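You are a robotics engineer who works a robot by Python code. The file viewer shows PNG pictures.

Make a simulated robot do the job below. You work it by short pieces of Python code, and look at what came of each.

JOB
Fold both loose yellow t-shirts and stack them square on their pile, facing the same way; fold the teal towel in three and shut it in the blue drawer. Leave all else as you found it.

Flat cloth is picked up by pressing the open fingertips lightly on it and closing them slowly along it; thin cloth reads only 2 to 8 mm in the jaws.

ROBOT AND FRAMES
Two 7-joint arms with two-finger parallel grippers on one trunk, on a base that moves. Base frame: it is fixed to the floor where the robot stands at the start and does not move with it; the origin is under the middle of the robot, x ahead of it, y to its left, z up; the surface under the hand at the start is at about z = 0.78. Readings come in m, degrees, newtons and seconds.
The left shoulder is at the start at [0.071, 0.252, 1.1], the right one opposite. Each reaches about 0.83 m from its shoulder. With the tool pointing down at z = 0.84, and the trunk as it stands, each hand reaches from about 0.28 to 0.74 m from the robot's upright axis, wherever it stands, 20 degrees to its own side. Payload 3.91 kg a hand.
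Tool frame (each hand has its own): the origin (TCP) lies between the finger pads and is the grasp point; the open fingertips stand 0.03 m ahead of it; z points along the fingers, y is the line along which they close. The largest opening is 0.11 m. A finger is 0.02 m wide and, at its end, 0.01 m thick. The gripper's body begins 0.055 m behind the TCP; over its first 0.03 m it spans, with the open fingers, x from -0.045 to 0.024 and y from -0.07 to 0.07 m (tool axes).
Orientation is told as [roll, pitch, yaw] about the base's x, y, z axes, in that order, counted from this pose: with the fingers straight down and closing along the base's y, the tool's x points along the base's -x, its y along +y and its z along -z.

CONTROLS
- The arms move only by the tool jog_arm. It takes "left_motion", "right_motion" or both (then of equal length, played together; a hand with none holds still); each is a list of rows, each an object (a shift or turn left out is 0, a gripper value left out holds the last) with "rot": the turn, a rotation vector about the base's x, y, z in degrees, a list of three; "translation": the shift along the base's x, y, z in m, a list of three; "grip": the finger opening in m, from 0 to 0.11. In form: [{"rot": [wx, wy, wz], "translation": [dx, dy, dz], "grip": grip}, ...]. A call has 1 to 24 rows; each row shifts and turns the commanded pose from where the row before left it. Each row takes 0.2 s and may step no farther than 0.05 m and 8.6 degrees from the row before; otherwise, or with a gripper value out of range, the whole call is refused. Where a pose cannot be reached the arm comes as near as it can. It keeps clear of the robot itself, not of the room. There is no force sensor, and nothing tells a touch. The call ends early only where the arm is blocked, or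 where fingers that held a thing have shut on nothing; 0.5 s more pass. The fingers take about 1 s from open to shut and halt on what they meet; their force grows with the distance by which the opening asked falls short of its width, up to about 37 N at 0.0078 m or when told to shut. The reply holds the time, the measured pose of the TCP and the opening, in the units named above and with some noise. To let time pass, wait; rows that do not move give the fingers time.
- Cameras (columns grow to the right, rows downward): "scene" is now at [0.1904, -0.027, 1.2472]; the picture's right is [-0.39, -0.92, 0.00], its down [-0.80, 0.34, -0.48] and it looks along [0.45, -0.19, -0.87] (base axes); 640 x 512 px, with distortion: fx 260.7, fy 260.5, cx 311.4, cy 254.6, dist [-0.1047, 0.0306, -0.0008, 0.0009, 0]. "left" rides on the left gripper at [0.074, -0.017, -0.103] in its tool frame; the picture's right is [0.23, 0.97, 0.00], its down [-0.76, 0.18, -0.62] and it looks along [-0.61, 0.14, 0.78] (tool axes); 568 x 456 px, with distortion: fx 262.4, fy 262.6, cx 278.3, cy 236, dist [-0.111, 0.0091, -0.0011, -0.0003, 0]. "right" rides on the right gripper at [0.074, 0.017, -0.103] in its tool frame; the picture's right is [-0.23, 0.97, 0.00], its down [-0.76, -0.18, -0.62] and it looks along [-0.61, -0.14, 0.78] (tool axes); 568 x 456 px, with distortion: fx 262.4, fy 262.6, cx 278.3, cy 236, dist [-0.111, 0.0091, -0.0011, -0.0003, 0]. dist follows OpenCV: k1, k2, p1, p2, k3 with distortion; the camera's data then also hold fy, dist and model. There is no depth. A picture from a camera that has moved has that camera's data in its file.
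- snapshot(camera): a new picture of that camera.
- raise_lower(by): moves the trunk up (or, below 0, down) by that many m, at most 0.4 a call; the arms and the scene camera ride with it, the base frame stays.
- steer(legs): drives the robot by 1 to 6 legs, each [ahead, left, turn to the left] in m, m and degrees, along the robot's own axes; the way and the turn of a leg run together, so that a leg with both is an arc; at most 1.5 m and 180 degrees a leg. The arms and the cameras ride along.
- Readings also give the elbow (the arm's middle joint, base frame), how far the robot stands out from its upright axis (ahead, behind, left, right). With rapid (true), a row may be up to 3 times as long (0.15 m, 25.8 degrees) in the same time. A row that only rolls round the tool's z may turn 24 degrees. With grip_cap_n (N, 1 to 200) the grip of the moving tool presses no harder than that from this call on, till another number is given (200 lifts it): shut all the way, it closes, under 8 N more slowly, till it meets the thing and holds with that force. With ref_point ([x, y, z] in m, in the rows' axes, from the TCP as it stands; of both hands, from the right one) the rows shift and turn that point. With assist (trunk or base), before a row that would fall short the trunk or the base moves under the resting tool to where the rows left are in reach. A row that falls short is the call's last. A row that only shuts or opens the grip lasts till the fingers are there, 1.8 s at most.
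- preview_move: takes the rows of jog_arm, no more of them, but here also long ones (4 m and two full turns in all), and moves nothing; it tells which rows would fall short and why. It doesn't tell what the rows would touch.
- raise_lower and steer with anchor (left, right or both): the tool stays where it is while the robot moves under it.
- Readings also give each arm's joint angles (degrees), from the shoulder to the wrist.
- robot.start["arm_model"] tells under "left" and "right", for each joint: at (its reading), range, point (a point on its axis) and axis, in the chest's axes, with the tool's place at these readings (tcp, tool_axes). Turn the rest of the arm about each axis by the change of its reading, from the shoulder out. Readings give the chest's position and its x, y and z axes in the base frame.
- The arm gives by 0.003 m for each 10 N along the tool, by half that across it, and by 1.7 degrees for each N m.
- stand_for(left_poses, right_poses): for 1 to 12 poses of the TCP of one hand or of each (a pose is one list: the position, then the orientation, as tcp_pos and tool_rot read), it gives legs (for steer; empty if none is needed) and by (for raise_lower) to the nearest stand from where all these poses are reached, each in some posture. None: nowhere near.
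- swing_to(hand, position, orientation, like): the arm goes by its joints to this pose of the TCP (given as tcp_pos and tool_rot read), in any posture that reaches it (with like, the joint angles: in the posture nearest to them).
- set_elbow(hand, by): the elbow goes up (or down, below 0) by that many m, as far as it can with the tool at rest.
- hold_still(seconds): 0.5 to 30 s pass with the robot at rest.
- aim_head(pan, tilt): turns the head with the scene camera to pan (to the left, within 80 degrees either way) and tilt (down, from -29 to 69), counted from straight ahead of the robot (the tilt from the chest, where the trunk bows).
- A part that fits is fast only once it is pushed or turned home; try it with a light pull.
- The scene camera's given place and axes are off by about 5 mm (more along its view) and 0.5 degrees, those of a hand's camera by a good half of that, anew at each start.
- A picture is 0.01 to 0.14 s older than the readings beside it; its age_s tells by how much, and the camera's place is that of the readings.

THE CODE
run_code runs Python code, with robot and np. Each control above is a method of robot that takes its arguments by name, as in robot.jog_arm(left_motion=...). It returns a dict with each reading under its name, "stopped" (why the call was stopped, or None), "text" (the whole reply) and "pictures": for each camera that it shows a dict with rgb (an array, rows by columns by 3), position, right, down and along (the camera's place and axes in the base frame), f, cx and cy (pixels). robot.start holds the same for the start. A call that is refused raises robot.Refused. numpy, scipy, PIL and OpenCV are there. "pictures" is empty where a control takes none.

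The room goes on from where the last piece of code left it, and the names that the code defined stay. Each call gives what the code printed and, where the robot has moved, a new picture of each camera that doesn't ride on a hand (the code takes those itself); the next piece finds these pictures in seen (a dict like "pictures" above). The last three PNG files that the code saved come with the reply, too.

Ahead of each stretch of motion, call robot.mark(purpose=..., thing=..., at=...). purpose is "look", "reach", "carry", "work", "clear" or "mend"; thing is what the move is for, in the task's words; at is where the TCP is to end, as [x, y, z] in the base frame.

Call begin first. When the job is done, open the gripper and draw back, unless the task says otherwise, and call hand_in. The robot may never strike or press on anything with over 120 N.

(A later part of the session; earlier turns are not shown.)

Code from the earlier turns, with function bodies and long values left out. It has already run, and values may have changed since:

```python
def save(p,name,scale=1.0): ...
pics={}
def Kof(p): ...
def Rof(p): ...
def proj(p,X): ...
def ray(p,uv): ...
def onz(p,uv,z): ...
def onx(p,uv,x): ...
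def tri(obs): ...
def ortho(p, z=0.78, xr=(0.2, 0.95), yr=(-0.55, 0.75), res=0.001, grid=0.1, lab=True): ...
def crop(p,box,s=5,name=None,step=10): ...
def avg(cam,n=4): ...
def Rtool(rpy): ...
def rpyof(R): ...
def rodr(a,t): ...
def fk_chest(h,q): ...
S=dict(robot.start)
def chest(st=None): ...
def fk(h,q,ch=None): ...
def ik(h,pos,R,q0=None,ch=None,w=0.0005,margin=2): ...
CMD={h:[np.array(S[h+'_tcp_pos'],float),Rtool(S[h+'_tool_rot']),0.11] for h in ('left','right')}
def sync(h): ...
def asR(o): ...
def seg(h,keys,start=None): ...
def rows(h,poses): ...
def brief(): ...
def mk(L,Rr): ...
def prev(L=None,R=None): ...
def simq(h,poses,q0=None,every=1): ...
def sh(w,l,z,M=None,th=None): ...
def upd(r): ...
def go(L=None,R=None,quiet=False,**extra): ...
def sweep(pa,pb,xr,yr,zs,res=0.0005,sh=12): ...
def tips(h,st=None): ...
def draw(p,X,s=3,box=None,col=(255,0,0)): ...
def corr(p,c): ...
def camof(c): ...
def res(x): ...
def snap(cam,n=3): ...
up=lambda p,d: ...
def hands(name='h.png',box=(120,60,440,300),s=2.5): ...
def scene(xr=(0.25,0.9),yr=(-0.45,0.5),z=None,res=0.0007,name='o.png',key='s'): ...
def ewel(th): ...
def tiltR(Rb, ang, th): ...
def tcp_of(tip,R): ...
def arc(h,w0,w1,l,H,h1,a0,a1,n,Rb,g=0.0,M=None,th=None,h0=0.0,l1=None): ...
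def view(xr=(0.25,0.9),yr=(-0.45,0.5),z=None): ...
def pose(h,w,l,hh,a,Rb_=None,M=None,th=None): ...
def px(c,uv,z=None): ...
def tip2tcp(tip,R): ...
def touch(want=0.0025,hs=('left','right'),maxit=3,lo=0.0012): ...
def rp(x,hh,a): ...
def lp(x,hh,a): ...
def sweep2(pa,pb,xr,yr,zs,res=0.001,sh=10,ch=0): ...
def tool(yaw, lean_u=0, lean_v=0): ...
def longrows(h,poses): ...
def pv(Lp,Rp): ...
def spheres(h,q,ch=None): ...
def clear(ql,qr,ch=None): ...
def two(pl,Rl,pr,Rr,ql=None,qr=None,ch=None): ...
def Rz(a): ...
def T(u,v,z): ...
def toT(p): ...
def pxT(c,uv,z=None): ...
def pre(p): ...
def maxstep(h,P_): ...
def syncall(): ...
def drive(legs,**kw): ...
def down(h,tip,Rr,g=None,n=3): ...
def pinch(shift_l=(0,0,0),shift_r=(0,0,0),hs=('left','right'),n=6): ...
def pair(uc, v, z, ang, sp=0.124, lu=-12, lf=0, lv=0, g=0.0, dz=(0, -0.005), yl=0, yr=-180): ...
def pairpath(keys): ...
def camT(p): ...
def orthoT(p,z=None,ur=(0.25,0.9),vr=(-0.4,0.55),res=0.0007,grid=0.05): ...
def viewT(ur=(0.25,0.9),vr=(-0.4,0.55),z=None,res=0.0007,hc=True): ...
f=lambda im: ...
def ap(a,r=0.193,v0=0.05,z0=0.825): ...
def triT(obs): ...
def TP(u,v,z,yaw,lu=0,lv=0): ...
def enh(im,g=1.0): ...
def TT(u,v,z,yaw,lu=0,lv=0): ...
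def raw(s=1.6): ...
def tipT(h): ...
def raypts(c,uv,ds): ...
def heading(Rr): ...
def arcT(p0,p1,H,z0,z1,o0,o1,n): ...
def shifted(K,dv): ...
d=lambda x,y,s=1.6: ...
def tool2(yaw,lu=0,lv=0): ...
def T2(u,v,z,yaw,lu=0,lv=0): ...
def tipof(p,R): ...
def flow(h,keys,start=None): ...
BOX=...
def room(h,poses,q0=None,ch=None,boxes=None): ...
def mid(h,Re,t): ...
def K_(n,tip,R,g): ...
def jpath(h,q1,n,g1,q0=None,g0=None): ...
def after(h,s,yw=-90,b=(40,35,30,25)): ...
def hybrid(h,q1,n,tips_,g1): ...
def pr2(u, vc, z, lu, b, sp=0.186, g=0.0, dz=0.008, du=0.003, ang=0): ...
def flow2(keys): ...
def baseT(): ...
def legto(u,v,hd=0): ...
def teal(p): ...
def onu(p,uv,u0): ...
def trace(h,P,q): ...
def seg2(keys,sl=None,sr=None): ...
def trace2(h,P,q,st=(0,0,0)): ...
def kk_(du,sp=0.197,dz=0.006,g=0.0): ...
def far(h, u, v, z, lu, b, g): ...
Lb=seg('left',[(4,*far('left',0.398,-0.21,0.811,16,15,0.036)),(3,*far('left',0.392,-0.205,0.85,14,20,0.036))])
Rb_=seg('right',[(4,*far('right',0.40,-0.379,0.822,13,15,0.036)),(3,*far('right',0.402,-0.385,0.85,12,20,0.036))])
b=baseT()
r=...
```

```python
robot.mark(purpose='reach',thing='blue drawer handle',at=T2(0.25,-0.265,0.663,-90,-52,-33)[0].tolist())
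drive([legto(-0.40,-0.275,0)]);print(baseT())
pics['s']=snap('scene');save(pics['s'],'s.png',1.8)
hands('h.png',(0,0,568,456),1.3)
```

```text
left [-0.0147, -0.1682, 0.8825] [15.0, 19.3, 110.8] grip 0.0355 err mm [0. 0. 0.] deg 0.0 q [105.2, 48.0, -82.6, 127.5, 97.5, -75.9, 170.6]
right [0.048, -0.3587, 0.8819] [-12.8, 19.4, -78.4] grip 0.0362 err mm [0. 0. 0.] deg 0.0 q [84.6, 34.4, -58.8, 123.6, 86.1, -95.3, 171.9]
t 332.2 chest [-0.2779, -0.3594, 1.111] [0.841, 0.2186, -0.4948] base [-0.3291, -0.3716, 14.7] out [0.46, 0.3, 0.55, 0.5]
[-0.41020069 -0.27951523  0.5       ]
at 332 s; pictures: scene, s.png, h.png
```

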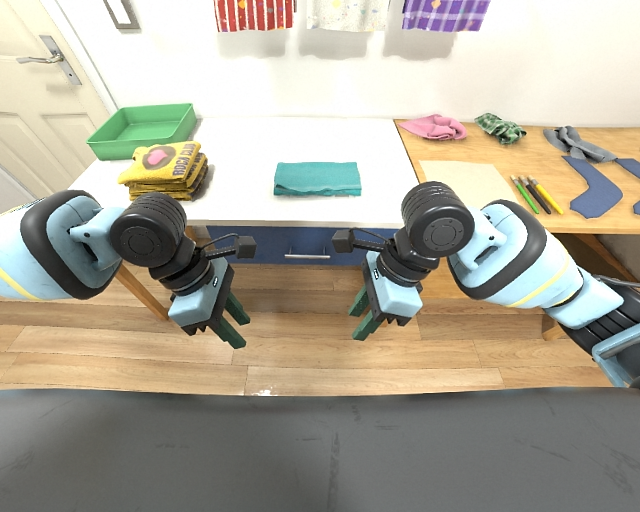

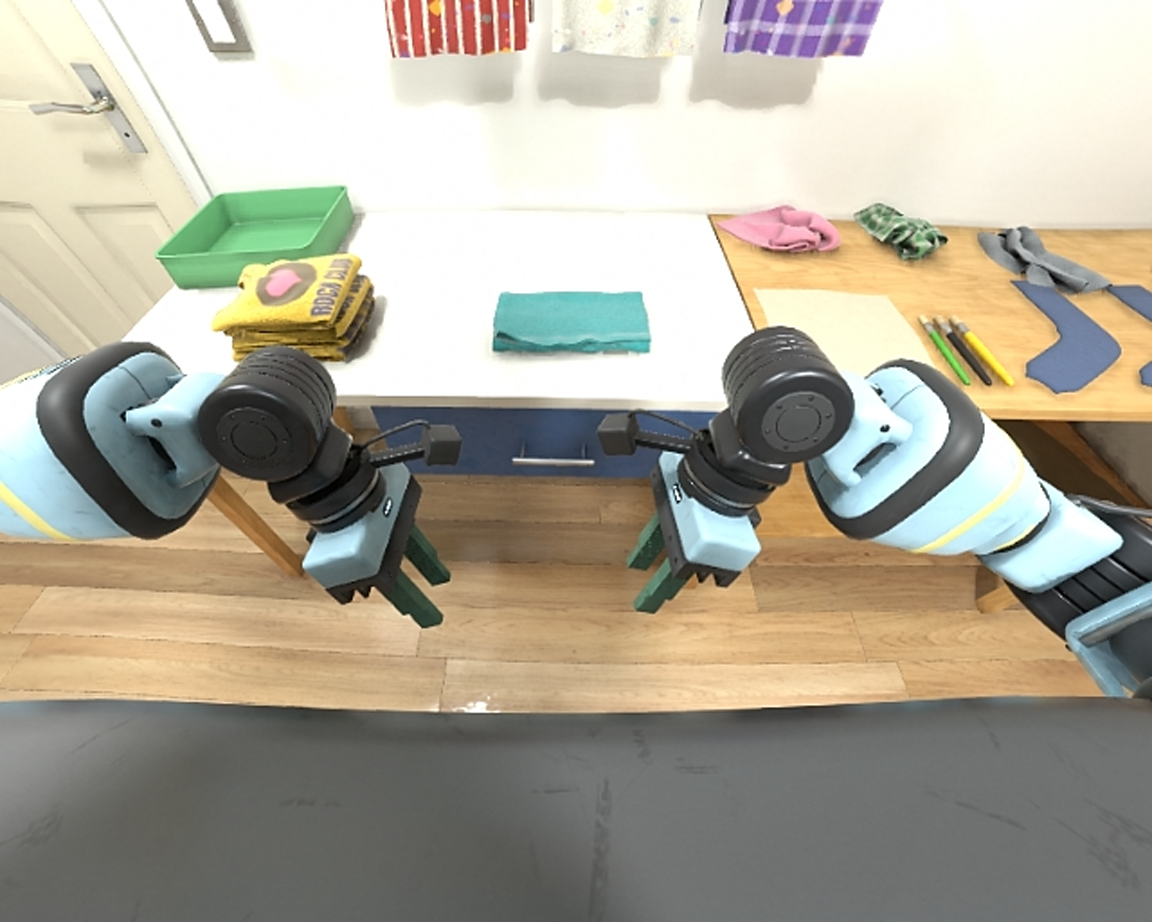

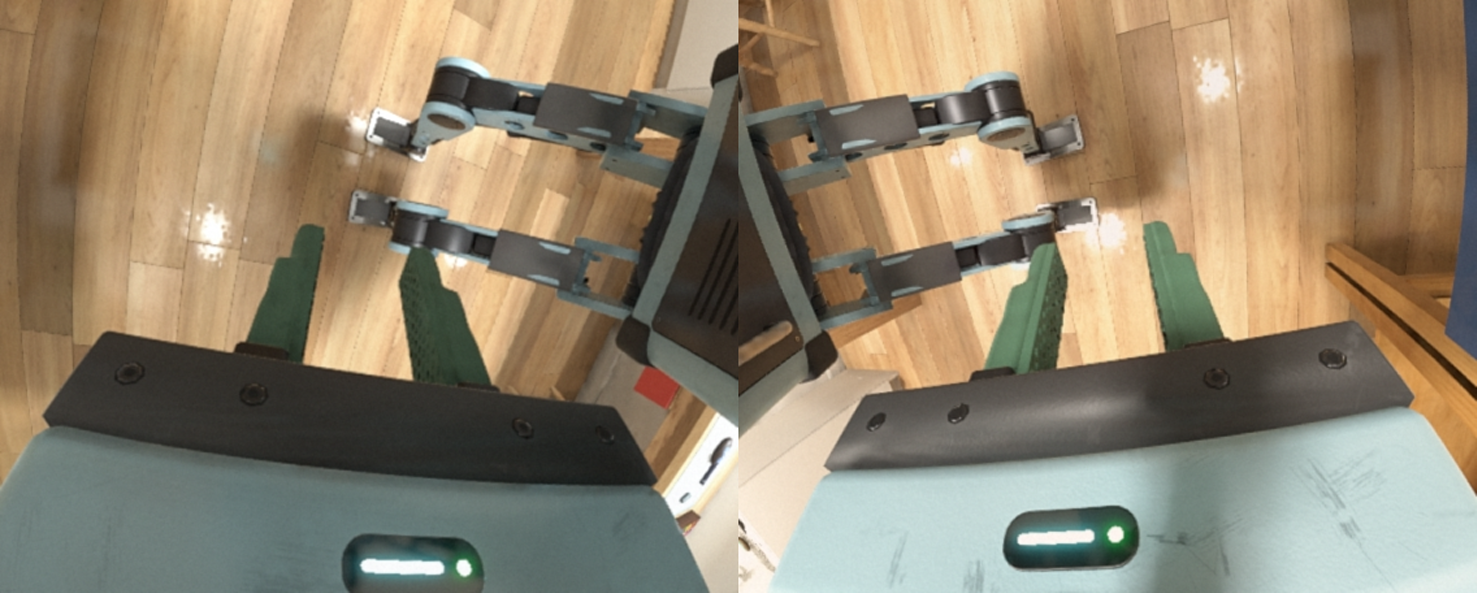

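```python
pics['dr_s']=pics['s']
crop(pics['s'],(190,205,420,285),5,'c.png')
d8=lambda x,y:(x/1.8,y/1.8)
print('handle R end',triT([('dr_s',d8(594,462)),('s1c',d(685,576)),('r0c',d(421,322,1.8))]))
print('handle L end',triT([('dr_s',d8(513,460)),('r0c',d(675,212,1.8))]))
print('post R',triT([('dr_s',d8(584,444)),('s1c',d(665,556)),('r0c',d(479,364,1.8))]))
print('post L',triT([('dr_s',d8(524,443)),('s1c',d(601,573)),('r0c',d(660,290,1.8))]))
for nm,uv in (('top left',d8(372,408)),('top mid',d8(550,410)),('bottom mid',d8(550,476)),('table edge top',d8(550,398))): print(nm,onu(pics['s'],uv,0.277).round(3))
f_=1.3
print('knee R',triT([('l',(437/f_,85/f_)),('r',((1058-738)/f_,232/f_))]))
print('knee L',triT([('l',(392/f_,226/f_)),('r',((1028-738)/f_,103/f_))]))
print('thigh L',triT([('l',(492/f_,248/f_)),('r',((917-738)/f_,117/f_))]))
```

```text
handle R end (array([ 0.244, -0.333,  0.66 ]), [array([-0.7,  0.3]), array([-0.7, -0.3]), array([-3.3,  1.3])])
handle L end (array([ 0.246, -0.202,  0.664]), [array([-0.8, -0.3]), array([-3.3,  0.5])])
post R (array([ 0.277, -0.317,  0.665]), [array([-1. ,  0.4]), array([-0.3, -0.5]), array([-3.1,  1.3])])
post L (array([ 0.278, -0.219,  0.668]), [array([-0.7, -0.1]), array([0. , 0.1]), array([-2.4,  1.2])])
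top left [0.277 0.008 0.754]
top mid [ 0.277 -0.265  0.747]
bottom mid [ 0.277 -0.262  0.576]
table edge top [ 0.277 -0.266  0.773]
knee R (array([-0.223, -0.367,  0.528]), [array([-4.3, -1.5]), array([-4.2,  0.5])])
knee L (array([-0.26 , -0.161,  0.438]), [array([-0.5, -0.1]), array([-0.5,  0.1])])
thigh L (array([-0.361, -0.173,  0.584]), [array([-0.4, -0.1]), array([-0.4,  0.1])])
at 332 s; pictures: c.png
```

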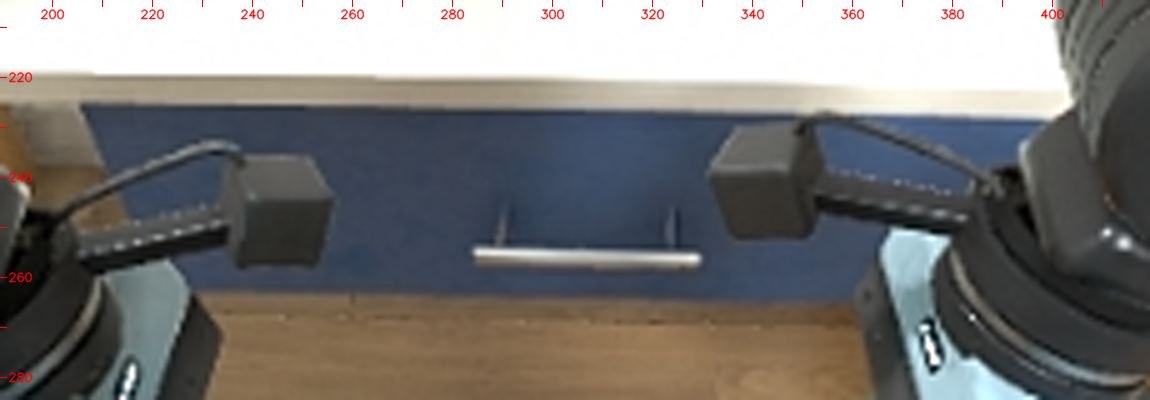

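```python
HB=np.array([0.244,-0.267,0.663]);LUH,BH=-60,-25
aH=tool2(-90,LUH,BH)[:,2]
pre=HB-0.035*aH
R=flow('right',[(6,*T2(0.075,-0.335,0.78,-90,-27,-23),0.036),(13,*T2(*pre,-90,LUH,BH),0.036)])
print(maxstep('right',R))
pull=[(*T2(*(HB+0.013*aH-[x,0,0]),-90,LUH,BH),0.0) for x in (0,0.1,0.2,0.25,0.3)]
r=prev(None,R+pull)
simq('right',R[2::3]+pull)
r1=prev(None,R)
if 'every row' in r1['text'] and 'every row' in r['text']:
    go(None,R)
    pics['s']=snap('scene');crop(pics['s'],(240,205,420,305),5,'c.png')
    pics['r']=snap('right');crop(pics['r'],(80,20,500,320),2.5,'h.png')
```

```text
(np.float64(0.028), np.float64(6.5))
preview: every row is in reach
0 [ 0.098 -0.343  0.846] [  8.  21. -72.] [ 82.  37. -63. 124.  65. -85. 164.] 0.0 0.0
1 [ 0.146 -0.321  0.805] [ 29.  20. -65.] [ 77.  37. -68. 121.  40. -71. 160.] 0.0 0.0
2 [ 0.195 -0.291  0.759] [ 44.  18. -59.] [ 72.  32. -71. 109.  21. -57. 158.] 0.0 0.0
3 [ 0.243 -0.252  0.71 ] [ 58.  14. -55.] [ 67.  23. -69.  90.  -1. -39. 160.] 0.0 0.0
4 [ 0.291 -0.209  0.671] [ 62.  12. -54.] [ 68.  11. -66.  65. -11. -24. 162.] 0.0 0.0
5 [ 0.194 -0.234  0.671] [ 62.  12. -54.] [ 55.  18. -65.  88. -20. -36. 164.] 0.0 0.0
6 [ 0.097 -0.258  0.671] [ 62.  12. -54.] [ 43.  22. -67. 103. -31. -44. 166.] 0.0 0.0
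7 [ 0.049 -0.271  0.671] [ 62.  12. -54.] [ 37.  23. -68. 109. -37. -47. 167.] 0.0 0.0
8 [ 0.    -0.283  0.671] [ 62.  12. -54.] [ 31.  25. -70. 113. -44. -50. 168.] 0.0 0.0
preview: every row is in reach
left [-0.0147, -0.1682, 0.8824] [15.0, 19.3, 110.8] grip 0.0355 err mm [ 0.   0.  -0.1] deg 0.0 q [105.2, 48.0, -82.6, 127.5, 97.5, -75.9, 170.6]
right [0.2591, -0.2377, 0.6919] [62.4, 12.1, -53.7] grip 0.0362 err mm [-0.2  0.4 -0.6] deg 0.1 q [57.4, 14.9, -54.9, 81.3, -5.7, -30.9, 145.4]
t 335.3 chest [-0.2779, -0.3593, 1.1108] [0.8408, 0.2185, -0.4953] base [-0.3294, -0.3716, 14.7] out [0.65, 0.3, 0.55, 0.4]
at 335 s; pictures: scene, c.png, h.png
```

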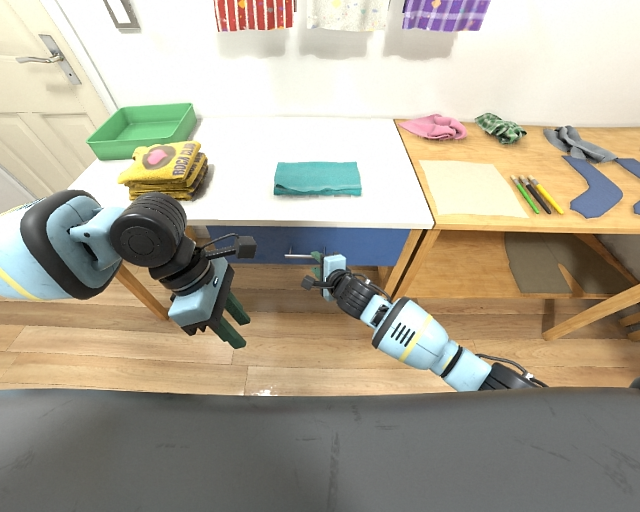

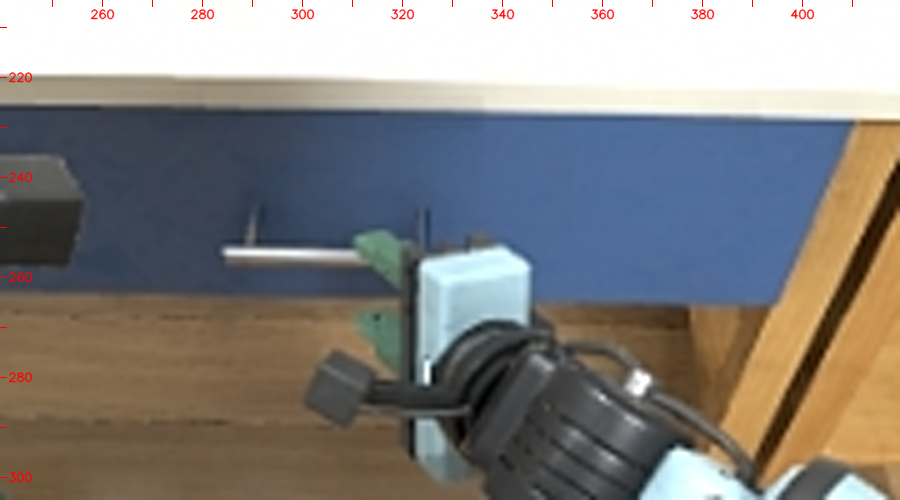

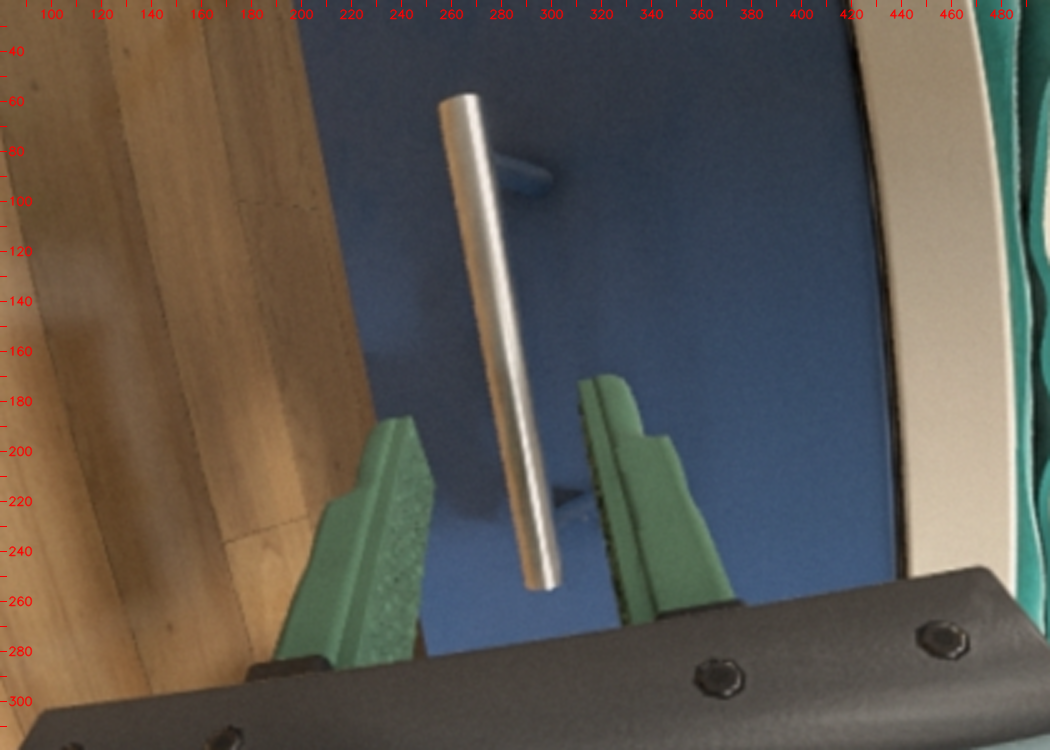

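```python
p=pics['r'];o=toT(p['position'])
d1=toT(np.ravel(ray(p,(263,59.5))));d2=toT(np.ravel(ray(p,(296.5,254))))
for Lb_ in (0.126,0.131):
    t=np.linalg.lstsq(np.c_[d1,-d2],np.array([0,Lb_,0]),rcond=None)[0]
    print(Lb_,(o+d1*t[0]).round(4),(o+d2*t[1]).round(4))
print(triT([('r',(263,59.5)),('dr_s',(284.5,255.6))]))
print(triT([('r',(296.5,254)),('dr_s',(329.7,256.5))]))
print('post L base',triT([('r',(298,92)),('dr_s',(290.7,245.5))]))
for sg in (-1,1):
    X=np.array(S['right_tcp_pos'])+CMD['right'][1]@np.array([0,sg*0.023,0.03]); print(toT(X).round(3),proj(pics['s'],X).round(1))
print(tipT('right'))
```

```text
0.126 [ 0.2393 -0.1986  0.6692] [ 0.2372 -0.3245  0.6662]
0.131 [ 0.245  -0.1958  0.6654] [ 0.2428 -0.3267  0.6622]
(array([ 0.236, -0.203,  0.673]), [array([3.2, 2.7]), array([-0.6,  0.6])])
(array([ 0.252, -0.333,  0.654]), [array([-1.6,  3.5]), array([-0.8, -0.6])])
post L base (array([ 0.276, -0.217,  0.67 ]), [array([2.7, 3.9]), array([-1. ,  0.5])])
[ 0.205 -0.281  0.658] [[311.5 268. ]]
[ 0.228 -0.281  0.698] [[311.4 252.9]]
[ 0.2164104  -0.28129456  0.67830991]
at 335 s; pictures: none, as the robot has not moved
```

```python
HB=np.array([0.243,-0.265,0.665])
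G=HB+0.015*aH
R=seg('right',[(4,*T2(*G,-90,LUH,BH),0.032)])
go(None,R)
pics['r']=snap('right');crop(pics['r'],(140,60,440,300),2.5,'h0.png')
R=seg('right',[(3,None,None,0.012),(1,None,None,0.0),(1,None,None,None)])
go(None,R)
pics['r']=snap('right');crop(pics['r'],(140,60,440,300),2.5,'h.png')
print(tipT('right'))
```

```text
left [-0.0147, -0.1682, 0.8824] [15.0, 19.2, 110.8] grip 0.0355 err mm [ 0.   0.  -0.1] deg 0.1 q [105.2, 48.0, -82.5, 127.5, 97.5, -75.9, 170.6]
right [0.2907, -0.2057, 0.6719] [62.4, 12.2, -53.7] grip 0.0331 err mm [-0.   0.6  0.1] deg 0.1 q [62.0, 7.0, -54.1, 65.0, -6.0, -23.4, 144.3]
t 336.5 chest [-0.2778, -0.3593, 1.1108] [0.8408, 0.2185, -0.4953] base [-0.3294, -0.3716, 14.7] out [0.69, 0.3, 0.55, 0.35]
left [-0.0147, -0.1682, 0.8824] [15.0, 19.3, 110.8] grip 0.0355 err mm [ 0.   0.  -0.1] deg 0.0 q [105.2, 48.0, -82.5, 127.5, 97.5, -75.9, 170.6]
right [0.2907, -0.206, 0.6716] [62.5, 12.7, -54.0] grip 0.0118 err mm [-0.   0.3 -0.2] deg 0.6 q [61.7, 6.8, -53.6, 65.0, -6.3, -23.2, 144.6]
t 338.0 chest [-0.2778, -0.3593, 1.1108] [0.8408, 0.2185, -0.4953] base [-0.3294, -0.3716, 14.7] out [0.68, 0.3, 0.55, 0.35]
[ 0.25486078 -0.25830676  0.65808645]
at 338 s; pictures: scene, h0.png, h.png
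```

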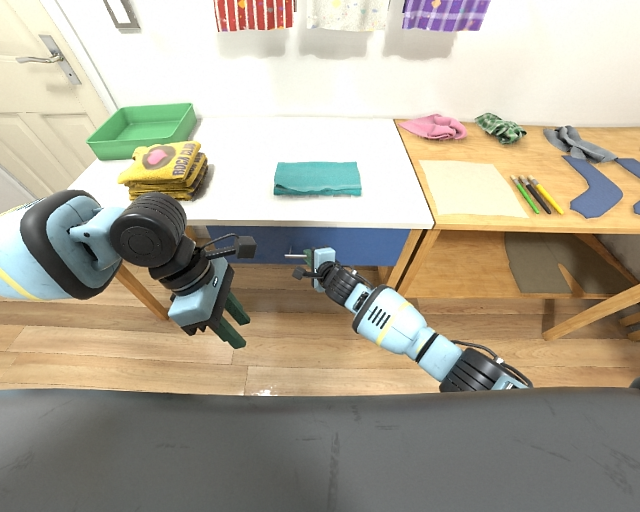

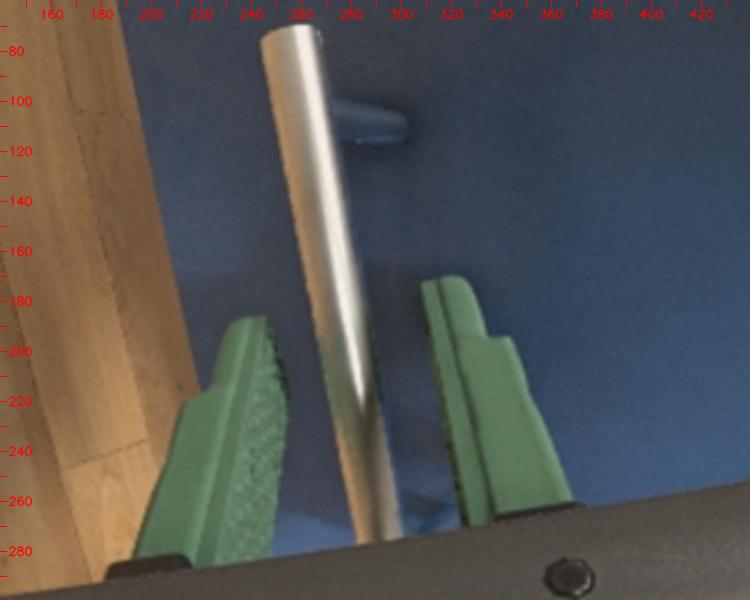

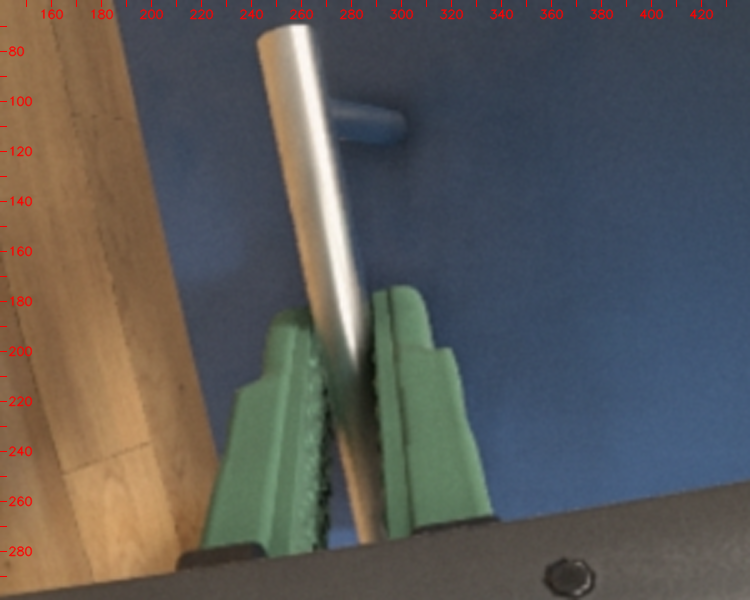

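```python
pics['s']=snap('scene');p=pics['s'];g_=p['rgb'].astype(float).mean(2)
pts_=[]
for x in range(200,430,10):
    col=p['rgb'][212:232,x].astype(float).mean(1); dcol=-np.diff(col)
    idx=np.nonzero(dcol>8)[0]
    if len(idx):
        i=idx[0]; w=np.maximum(dcol[max(i-1,0):i+3],0); y=212+max(i-1,0)+0.5+(w*np.arange(len(w))).sum()/w.sum(); pts_.append(pxT('s',(x,y),0.782))
pts_=np.array(pts_);cf=np.polyfit(pts_[:,1],pts_[:,0],1);print(cf,np.degrees(np.arctan(cf[0])),np.std(pts_[:,0]-np.polyval(cf,pts_[:,1])))
ang_=-np.arctan(cf[0]); DD=np.array([np.cos(ang_),np.sin(ang_),0]);print(DD)
if abs(np.degrees(ang_))<2:
    DD=np.array([np.cos(ang_*0.7),np.sin(ang_*0.7),0])
    p0=CMD['right'][0].copy();R0h=CMD['right'][1].copy()
    R=[(p0-T(*DD)*x,R0h,0.0) for x in (0.004,0.011,0.022,0.038,0.058,0.08,0.104,0.128,0.15)]
    robot.mark(purpose='work',thing='pull the blue drawer open',at=(p0-T(*DD)*0.28).tolist())
    go(None,R)
    print('err T',toT(np.array(S['right_tcp_pos'])-CMD['right'][0])*1000)
    pics['s']=snap('scene');crop(pics['s'],(160,190,480,370),3,'c.png')
    pics['r']=snap('right');save(pics['r'],'h.png',1.4)
```

```text
[0.03612739 0.27858351] 2.069047082133379 0.0041232536799820346
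[ 0.99934804 -0.03610384  0.        ]
at 338 s; pictures: none, as the robot has not moved
```

```python
save(orthoT(pics['s'],0.782,(0.2,0.95),(-1.0,0.55),0.0011),'o.png')
print(pts_.round(3)[:,:2].tolist())
```

```text
[[0.279, 0.018], [0.278, -0.01], [0.276, -0.038], [0.275, -0.066], [0.275, -0.093], [0.275, -0.12], [0.274, -0.146], [0.274, -0.173], [0.272, -0.199], [0.272, -0.226], [0.272, -0.252], [0.271, -0.278], [0.269, -0.304], [0.268, -0.33], [0.267, -0.356], [0.265, -0.382], [0.245, -0.406], [0.262, -0.434], [0.262, -0.46], [0.262, -0.487], [0.263, -0.514], [0.262, -0.54], [0.26, -0.567]]
at 338 s; pictures: o.png
```

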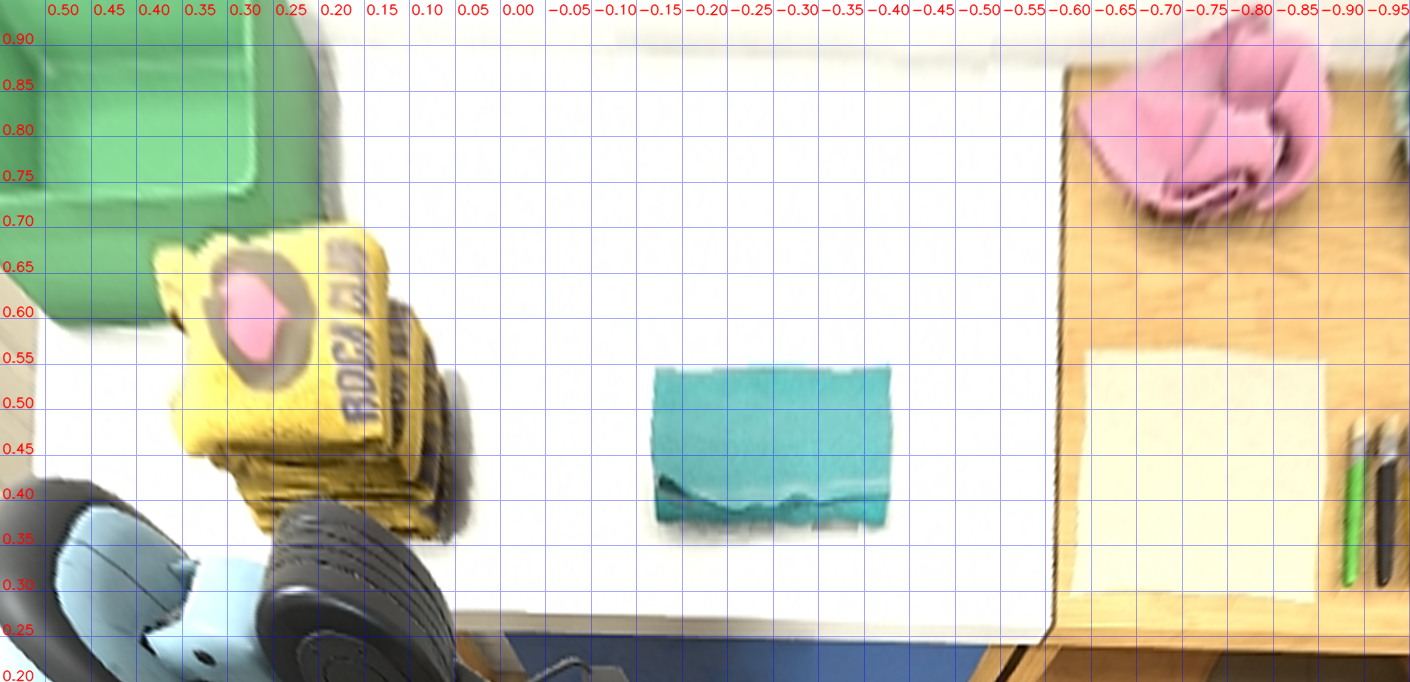

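```python
a_=np.radians(-1.3);DD=np.array([np.cos(a_),np.sin(a_),0])
p0=CMD['right'][0].copy();R0h=CMD['right'][1].copy()
R=[(p0-T(*DD)*x,R0h,0.0) for x in (0.004,0.011,0.022,0.038,0.058,0.08,0.104,0.128,0.15)]
robot.mark(purpose='work',thing='pull the blue drawer open',at=(p0-T(*DD)*0.28).tolist())
go(None,R)
print('err T',toT(np.array(S['right_tcp_pos'])-CMD['right'][0])*1000)
pics['s']=snap('scene');crop(pics['s'],(160,190,480,370),3,'c.png')
pics['r']=snap('right');save(pics['r'],'h.png',1.4)
```

```text
left [-0.014, -0.1681, 0.8819] [15.0, 19.3, 110.9] grip 0.0355 err mm [ 0.7  0.1 -0.6] deg 0.1 q [105.3, 48.1, -82.5, 127.5, 97.5, -75.9, 170.6]
right [0.1511, -0.2399, 0.6729] [62.9, 12.3, -54.7] grip 0.0118 err mm [ 6.6 -0.1  1.1] deg 1.1 q [40.4, 13.4, -52.3, 95.2, -22.9, -36.6, 149.0]
t 340.2 chest [-0.2768, -0.3591, 1.1108] [0.8403, 0.2183, -0.4963] base [-0.3294, -0.3716, 14.7] out [0.54, 0.3, 0.55, 0.38]
err T [ 6.3686254  -1.69971156  1.1026916 ]
at 340 s; pictures: scene, c.png, h.png
```

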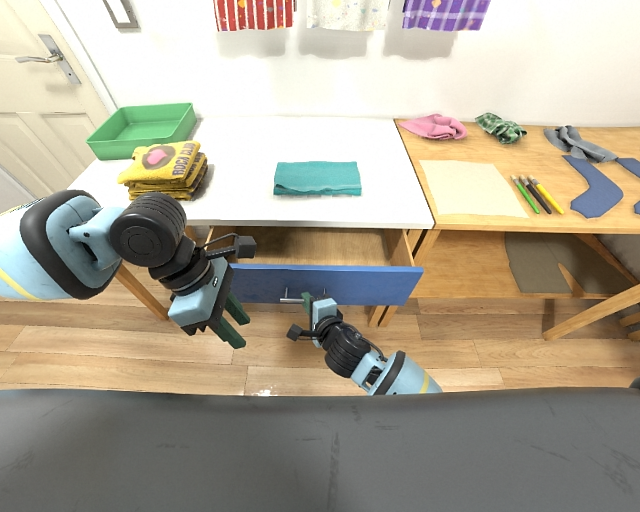

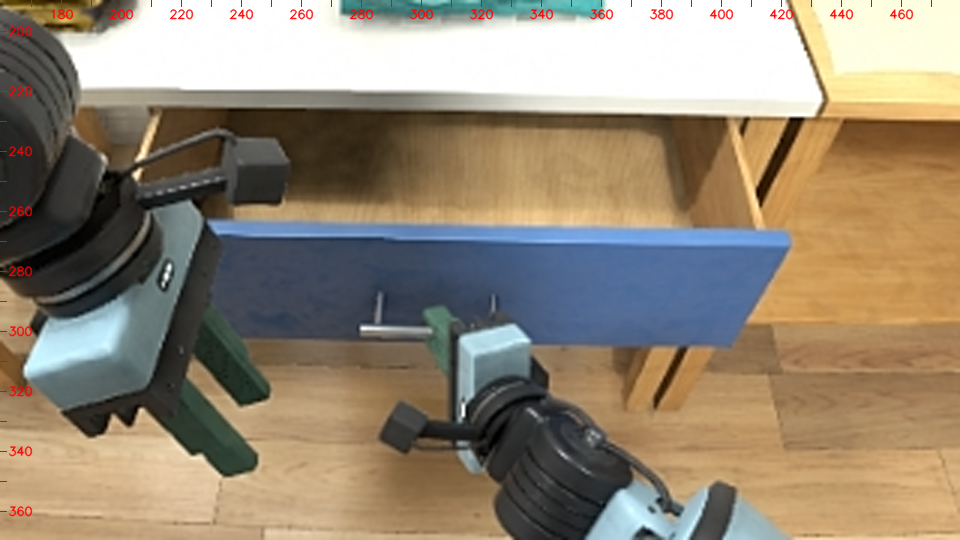

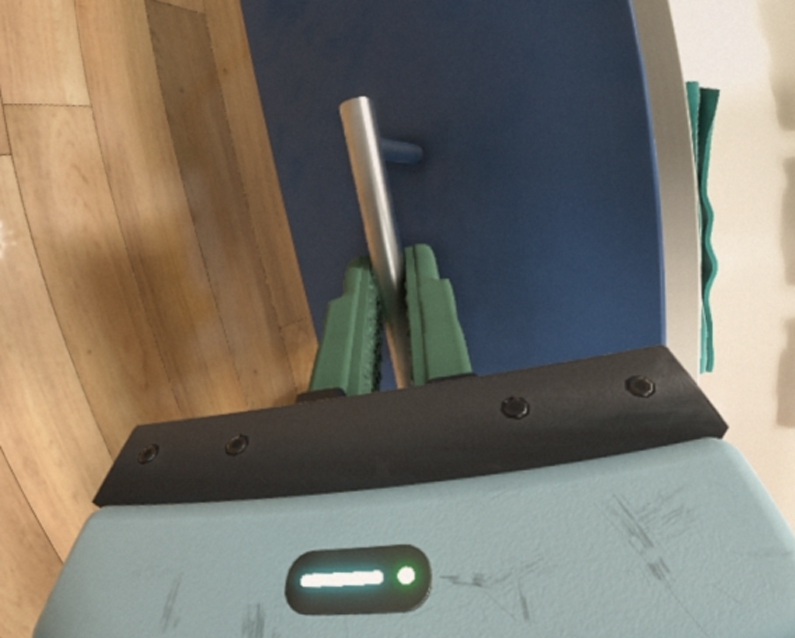

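```python
xs=0.15
for steps in ((0.165,0.185,0.205,0.22),(0.233,0.246),(0.258,0.27),(0.282,0.294)):
    R=[(p0-T(*DD)*x,R0h,0.0) for x in steps]
    r=go(None,R,quiet=True); e=toT(np.array(S['right_tcp_pos'])-CMD['right'][0])*1000; xs=steps[-1]
    print(xs,e.round(1),S['right_grip_width'],r['stopped'])
    if r['stopped'] or e[0]>9.5 or S['right_grip_width']<0.009: break
brief()
pics['s']=snap('scene');crop(pics['s'],(120,190,500,410),2.7,'c.png')
pics['r']=snap('right');save(pics['r'],'h.png',1.4)
```

```text
0.22 [ 7.3 -2.5  1.5] 0.0118 None
0.246 [ 7.4 -2.5  1.6] 0.0118 None
0.27 [ 7.9 -3.   1.8] 0.0118 None
0.294 [ 8.2 -3.   1.6] 0.0118 None
left [-0.0137, -0.1686, 0.8817] [15.0, 19.2, 110.9] grip 0.0355 err mm [ 1.  -0.4 -0.8] deg 0.1 q [105.1, 48.0, -82.6, 127.5, 97.4, -75.9, 170.6]
right [0.0128, -0.2729, 0.6734] [63.2, 12.1, -55.0] grip 0.0118 err mm [ 8.7 -0.9  1.6] deg 1.6 q [18.3, 15.1, -52.9, 110.9, -42.2, -39.0, 151.5]
t 344.0 chest [-0.2766, -0.3599, 1.1112] [0.8406, 0.2187, -0.4956] base [-0.3294, -0.3716, 14.7] out [0.45, 0.3, 0.55, 0.39]
at 344 s; pictures: scene, c.png, h.png
```

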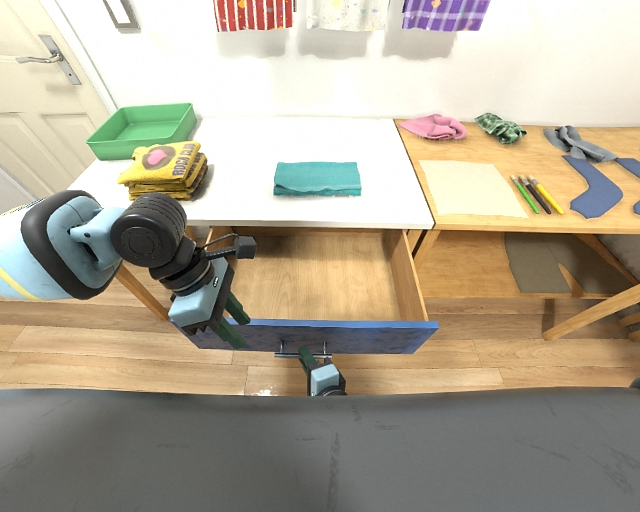

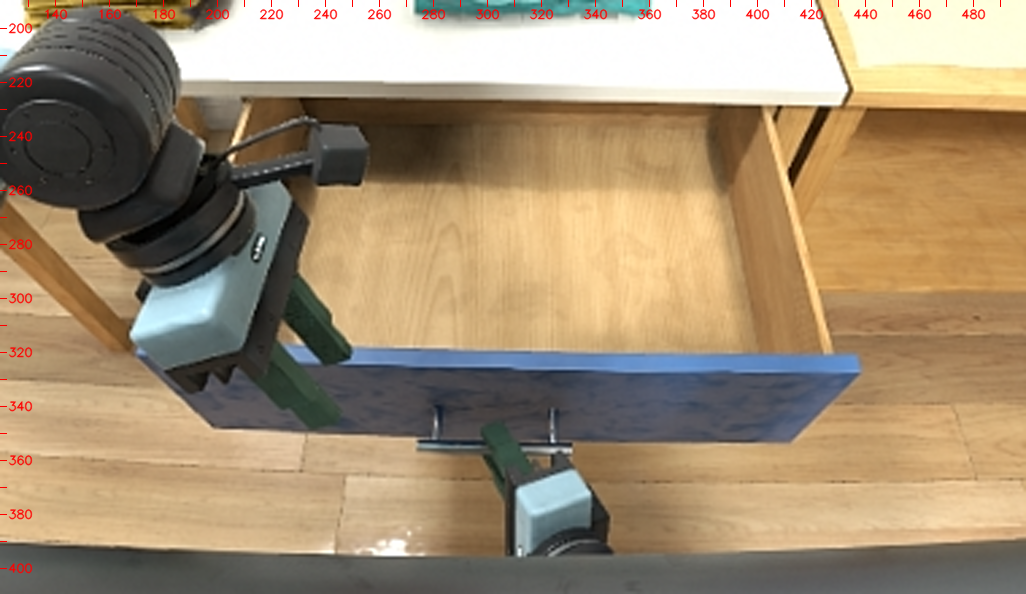

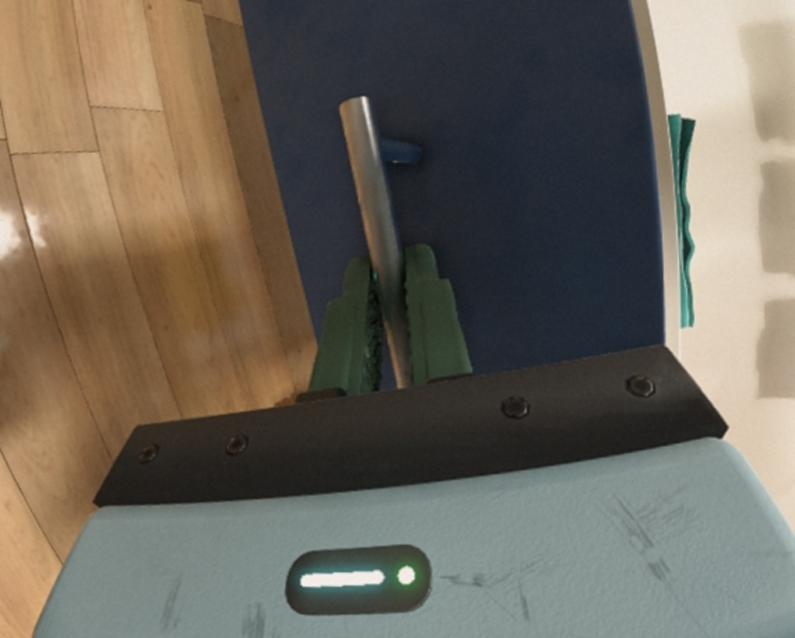

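```python
pics['dro_s']=pics['s']
cv=lambda x,y:(120+x/2.7,190+y/2.7)
print('panel top outer R',pxT('s',cv(859,373),0.75),'inner R',pxT('s',cv(856,356),0.75),'inner mid',pxT('s',cv(500,351),0.75),'outer mid',pxT('s',cv(500,368),0.75))
print('side top R',pxT('s',cv(822,352),0.735),pxT('s',cv(765,110),0.735),'side top L',pxT('s',cv(250,101),0.735))
for z in (0.585,0.595,0.605): print(z,'floor corners',pxT('s',cv(712,126),z),pxT('s',cv(757,352),z),pxT('s',cv(303,125),z))
print('table edge',pxT('s',cv(500,85),0.782))
# hypothetical: pick-up from base u=-0.27, laying from the present stand
b=baseT();st=-0.27-b[0]
VT=-0.298
seq=[pr2(0.25,VT,0.85,-8,12,sp=0.17,g=0.046),pr2(0.392-st,VT,0.79,-8,12,sp=0.17,g=0.046),pr2(0.40-st,VT,0.93,-12,14,sp=0.17),pr2(0.235,-0.28,0.80,-15,14,sp=0.17),pr2(0.225,-0.275,0.70,-12,14,sp=0.17),pr2(0.12,-0.27,0.625,-5,14,sp=0.17)]
Ra=seg('right',[(1,*T2(-0.06,-0.275,0.68,-90,-58,-25),0.036),(1,*T2(-0.05,-0.34,0.80,-90,-30,-20),0.04)])
La=[tuple(CMD['left'])]*2
r=prev(La+[a for a,b_ in seq],Ra+[b_ for a,b_ in seq])
simq('left',[a for a,b_ in seq]);simq('right',Ra+[b_ for a,b_ in seq])
```

```text
panel top outer R [-0.0141 -0.5473  0.75  ] inner R [-0.     -0.5489  0.75  ] inner mid [ 0.0083 -0.2684  0.75  ] outer mid [-0.0057 -0.2686  0.75  ]
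side top R [ 0.0105 -0.5291  0.735 ] [ 0.2777 -0.5392  0.735 ] side top L [ 2.927e-01 -3.000e-04  7.350e-01]
0.585 floor corners [ 0.3891 -0.5352  0.585 ] [ 0.0764 -0.53    0.585 ] [ 0.3927 -0.0022  0.585 ]
0.595 floor corners [ 0.3802 -0.5315  0.595 ] [ 0.0721 -0.5263  0.595 ] [ 0.3838 -0.0063  0.595 ]
0.605 floor corners [ 0.3713 -0.5278  0.605 ] [ 0.0678 -0.5227  0.605 ] [ 0.3748 -0.0104  0.605 ]
table edge [ 0.2666 -0.2657  0.782 ]
preview: right hand would fall short: row 2 (row 2: joint 4 at its end (1 is at the shoulder); short by 0.013 m and 2.0 degrees; another posture of the arm reaches the last pose; with assist the robot looks for a place from which the rows are in reach)
0 [ 0.291 -0.14   0.883] [ -8.  12. 103.] [115.  15. -87.  62.  88. -75. 135.] 0.0 0.0
1 [ 0.292 -0.139  0.823] [ -8.  12. 103.] [110.  14. -89.  58.  86. -70. 133.] 0.0 0.0
2 [ 0.298 -0.137  0.962] [-12.  14. 101.] [121.  17. -84.  64.  89. -78. 135.] 0.0 0.0
3 [ 0.268 -0.126  0.832] [-15.  14. 101.] [109.  24. -89.  76.  79. -64. 141.] 0.0 0.0
4 [ 0.259 -0.123  0.732] [-12.  14. 101.] [101.  21. -92.  67.  77. -57. 136.] 0.0 0.0
5 [ 0.159 -0.143  0.658] [ -5.  14. 103.] [ 93.  27. -96.  82.  72. -55. 147.] 0.0 0.0
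0 [-0.01  -0.299  0.694] [ 60.  13. -54.] [ 16.  21. -54. 120. -37. -44. 148.] 0.0 0.0
1 [ 0.024 -0.355  0.824] [ 32.  17. -65.] [ 50.  27. -54. 142.  18. -98. 154.] 0.0134 1.7
2 [ 0.332 -0.317  0.875] [  8.  12. -74.] [  90.    9.  -36.   67.   45. -101.  123.] 0.0 0.0
3 [ 0.334 -0.317  0.815] [  8.  12. -74.] [ 85.   9. -38.  63.  43. -94. 120.] 0.0 0.0
4 [ 0.34  -0.317  0.954] [ 12.  14. -73.] [  96.    9.  -34.   69.   47. -105.  124.] 0.0 0.0
5 [ 0.31  -0.305  0.824] [ 15.  14. -72.] [ 80.  11. -38.  77.  41. -92. 125.] 0.0 0.0
6 [ 0.301 -0.303  0.724] [ 12.  14. -73.] [ 74.   9. -41.  68.  39. -81. 121.] 0.0 0.0
7 [ 0.201 -0.323  0.65 ] [  5.  14. -75.] [ 61.  14. -43.  81.  38. -83. 128.] 0.0 0.0
at 344 s; pictures: scene
```

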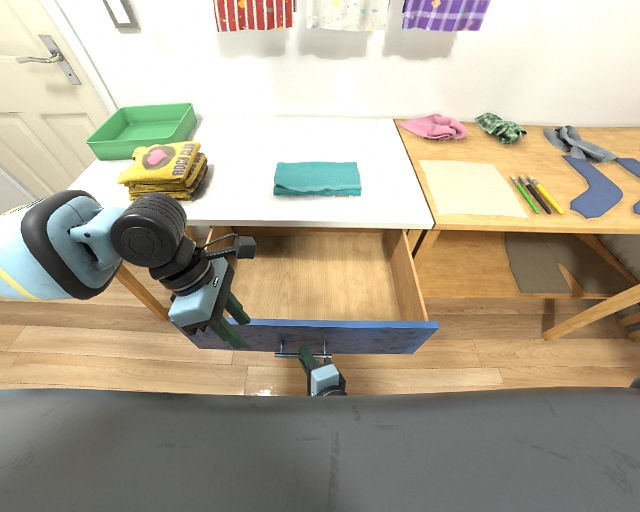

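```python
DB={'panel':((-0.012,0.010),(-0.55,0.012),(0.576,0.752)),'sideR':((0,0.39),(-0.542,-0.525),(0.58,0.738)),'sideL':((0,0.39),(-0.008,0.008),(0.58,0.738)),'top':((0.266,0.9),(-1.5,0.5),(0.754,0.782)),'stack':BOX['stack'],'handle':((-0.05,-0.036),(-0.328,-0.195),(0.658,0.672))}
rel=(p0-T(*DD)*0.286,R0h,0.0)
Ra=seg('right',[(1,rel[0],None,0.0),(2,None,None,0.034),(2,rel[0]-0.038*T(*aH),None,0.036)])
hv=pr2(0.25,VT,0.85,-8,12,sp=0.17,g=0.046,dz=0.006,du=0.004)
Rb_=flow('right',[(4,*T2(-0.055,-0.31,0.745,-90,-40,-24),0.038),(8,*T2(0.0,-0.36,0.83,-90,-22,-20),0.042),(16,*hv[1])],Ra[-1])
Lb=[tuple(CMD['left'])]*5+flow('left',[(11,*hv[0])])
print(maxstep('right',Ra+Rb_),maxstep('left',Lb))
q=room('right',Ra+Rb_[:1],boxes={k:DB[k] for k in ('panel',)});q=room('right',Rb_[1:],q,boxes=DB)
ql=room('left',Lb,boxes=DB)
lay=[pr2(0.235,-0.28,0.80,-15,14,sp=0.17),pr2(0.225,-0.275,0.70,-12,14,sp=0.17),pr2(0.17,-0.27,0.65,-8,14,sp=0.17),pr2(0.11,-0.27,0.615,-3,14,sp=0.17)]
room('right',[b_ for a,b_ in lay],q,boxes=DB);room('left',[a for a,b_ in lay],ql,boxes=DB)
r=prev([tuple(CMD['left'])]*5+Lb,Ra+Rb_)
```

```text
(np.float64(0.042), np.float64(5.0)) (np.float64(0.028), np.float64(2.1))
right {'panel': (0.013, 2, 23)} q [ 17.  21. -55. 124. -31. -49. 145.]
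right {'panel': (0.033, 3, 23), 'sideR': (0.118, 11, 5), 'sideL': (0.278, 0, 23), 'top': (0.063, 14, 23), 'stack': (0.394, 14, 20), 'handle': (0.032, 0, 23)} q [  88.    6.  -31.   67.   40. -103.  120.]
left {'panel': (0.098, 6, 23), 'sideR': (0.323, 15, 23), 'sideL': (0.193, 5, 23), 'top': (0.068, 15, 23), 'stack': (0.218, 15, 14), 'handle': (0.18, 5, 23)} q [116.  15. -90.  62.  90. -73. 135.]
right {'panel': (0.0, 3, 8), 'sideR': (0.028, 3, 8), 'sideL': (0.284, 3, 20), 'top': (-0.01, 1, 18), 'stack': (0.372, 1, 20), 'handle': (0.081, 3, 14)} q [ 57.  10. -37.  80.  34. -86. 124.]
left {'panel': (0.014, 3, 19), 'sideR': (0.278, 3, 20), 'sideL': (0.078, 3, 9), 'top': (-0.005, 1, 14), 'stack': (0.191, 1, 15), 'handle': (0.078, 3, 18)} q [ 94.  27. -99.  81.  75. -53. 147.]
preview: every row is in reach
at 344 s; pictures: scene
```

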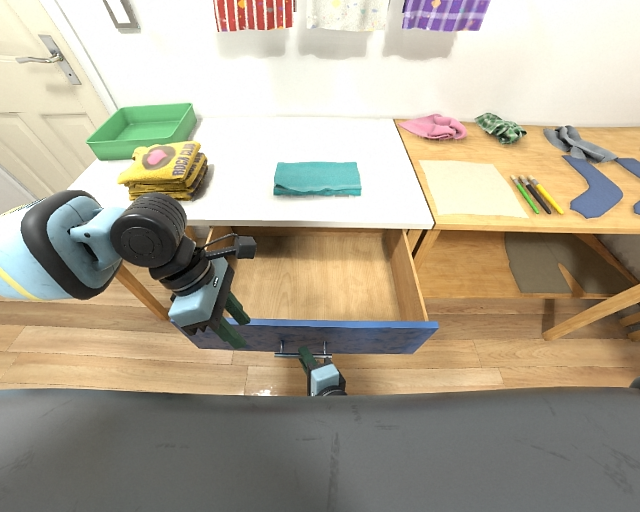

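```python
robot.mark(purpose='clear',thing='blue drawer handle',at=Ra[-1][0].tolist())
go(None,Ra,quiet=True)
robot.mark(purpose='reach',thing='folded teal towel, near edge',at=T2(0.392,-0.385,0.79,-90,-8,-12)[0].tolist())
Lb=[tuple(CMD['left'])]*5+flow('left',[(11,*hv[0])])
go(Lb,Rb_)
print(toT(S['right_elbow']),toT(S['left_elbow']))
pics['s']=snap('scene');crop(pics['s'],(120,130,500,410),2.7,'c.png')
hands('h.png',(0,0,568,456),1.3)
```

```text
left [0.2912, -0.1396, 0.8821] [-8.2, 11.6, 102.7] grip 0.0444 err mm [0.1 0.  0. ] deg 0.3 q [112.6, 14.8, -83.3, 61.1, 84.3, -77.0, 134.5]
right [0.3318, -0.3176, 0.8759] [8.1, 12.0, -74.1] grip 0.0456 err mm [-0.1 -0.1 -0.2] deg 0.1 q [90.6, 10.3, -38.9, 66.8, 48.0, -99.5, 123.8]
t 349.9 chest [-0.2777, -0.3596, 1.1117] [0.8412, 0.2186, -0.4946] base [-0.3294, -0.3716, 14.7] out [0.71, 0.3, 0.38, 0.37]
[-0.0371888  -0.57133423  0.962     ] [-0.01499887  0.03040845  1.0651    ]
at 350 s; pictures: scene, c.png, h.png
```

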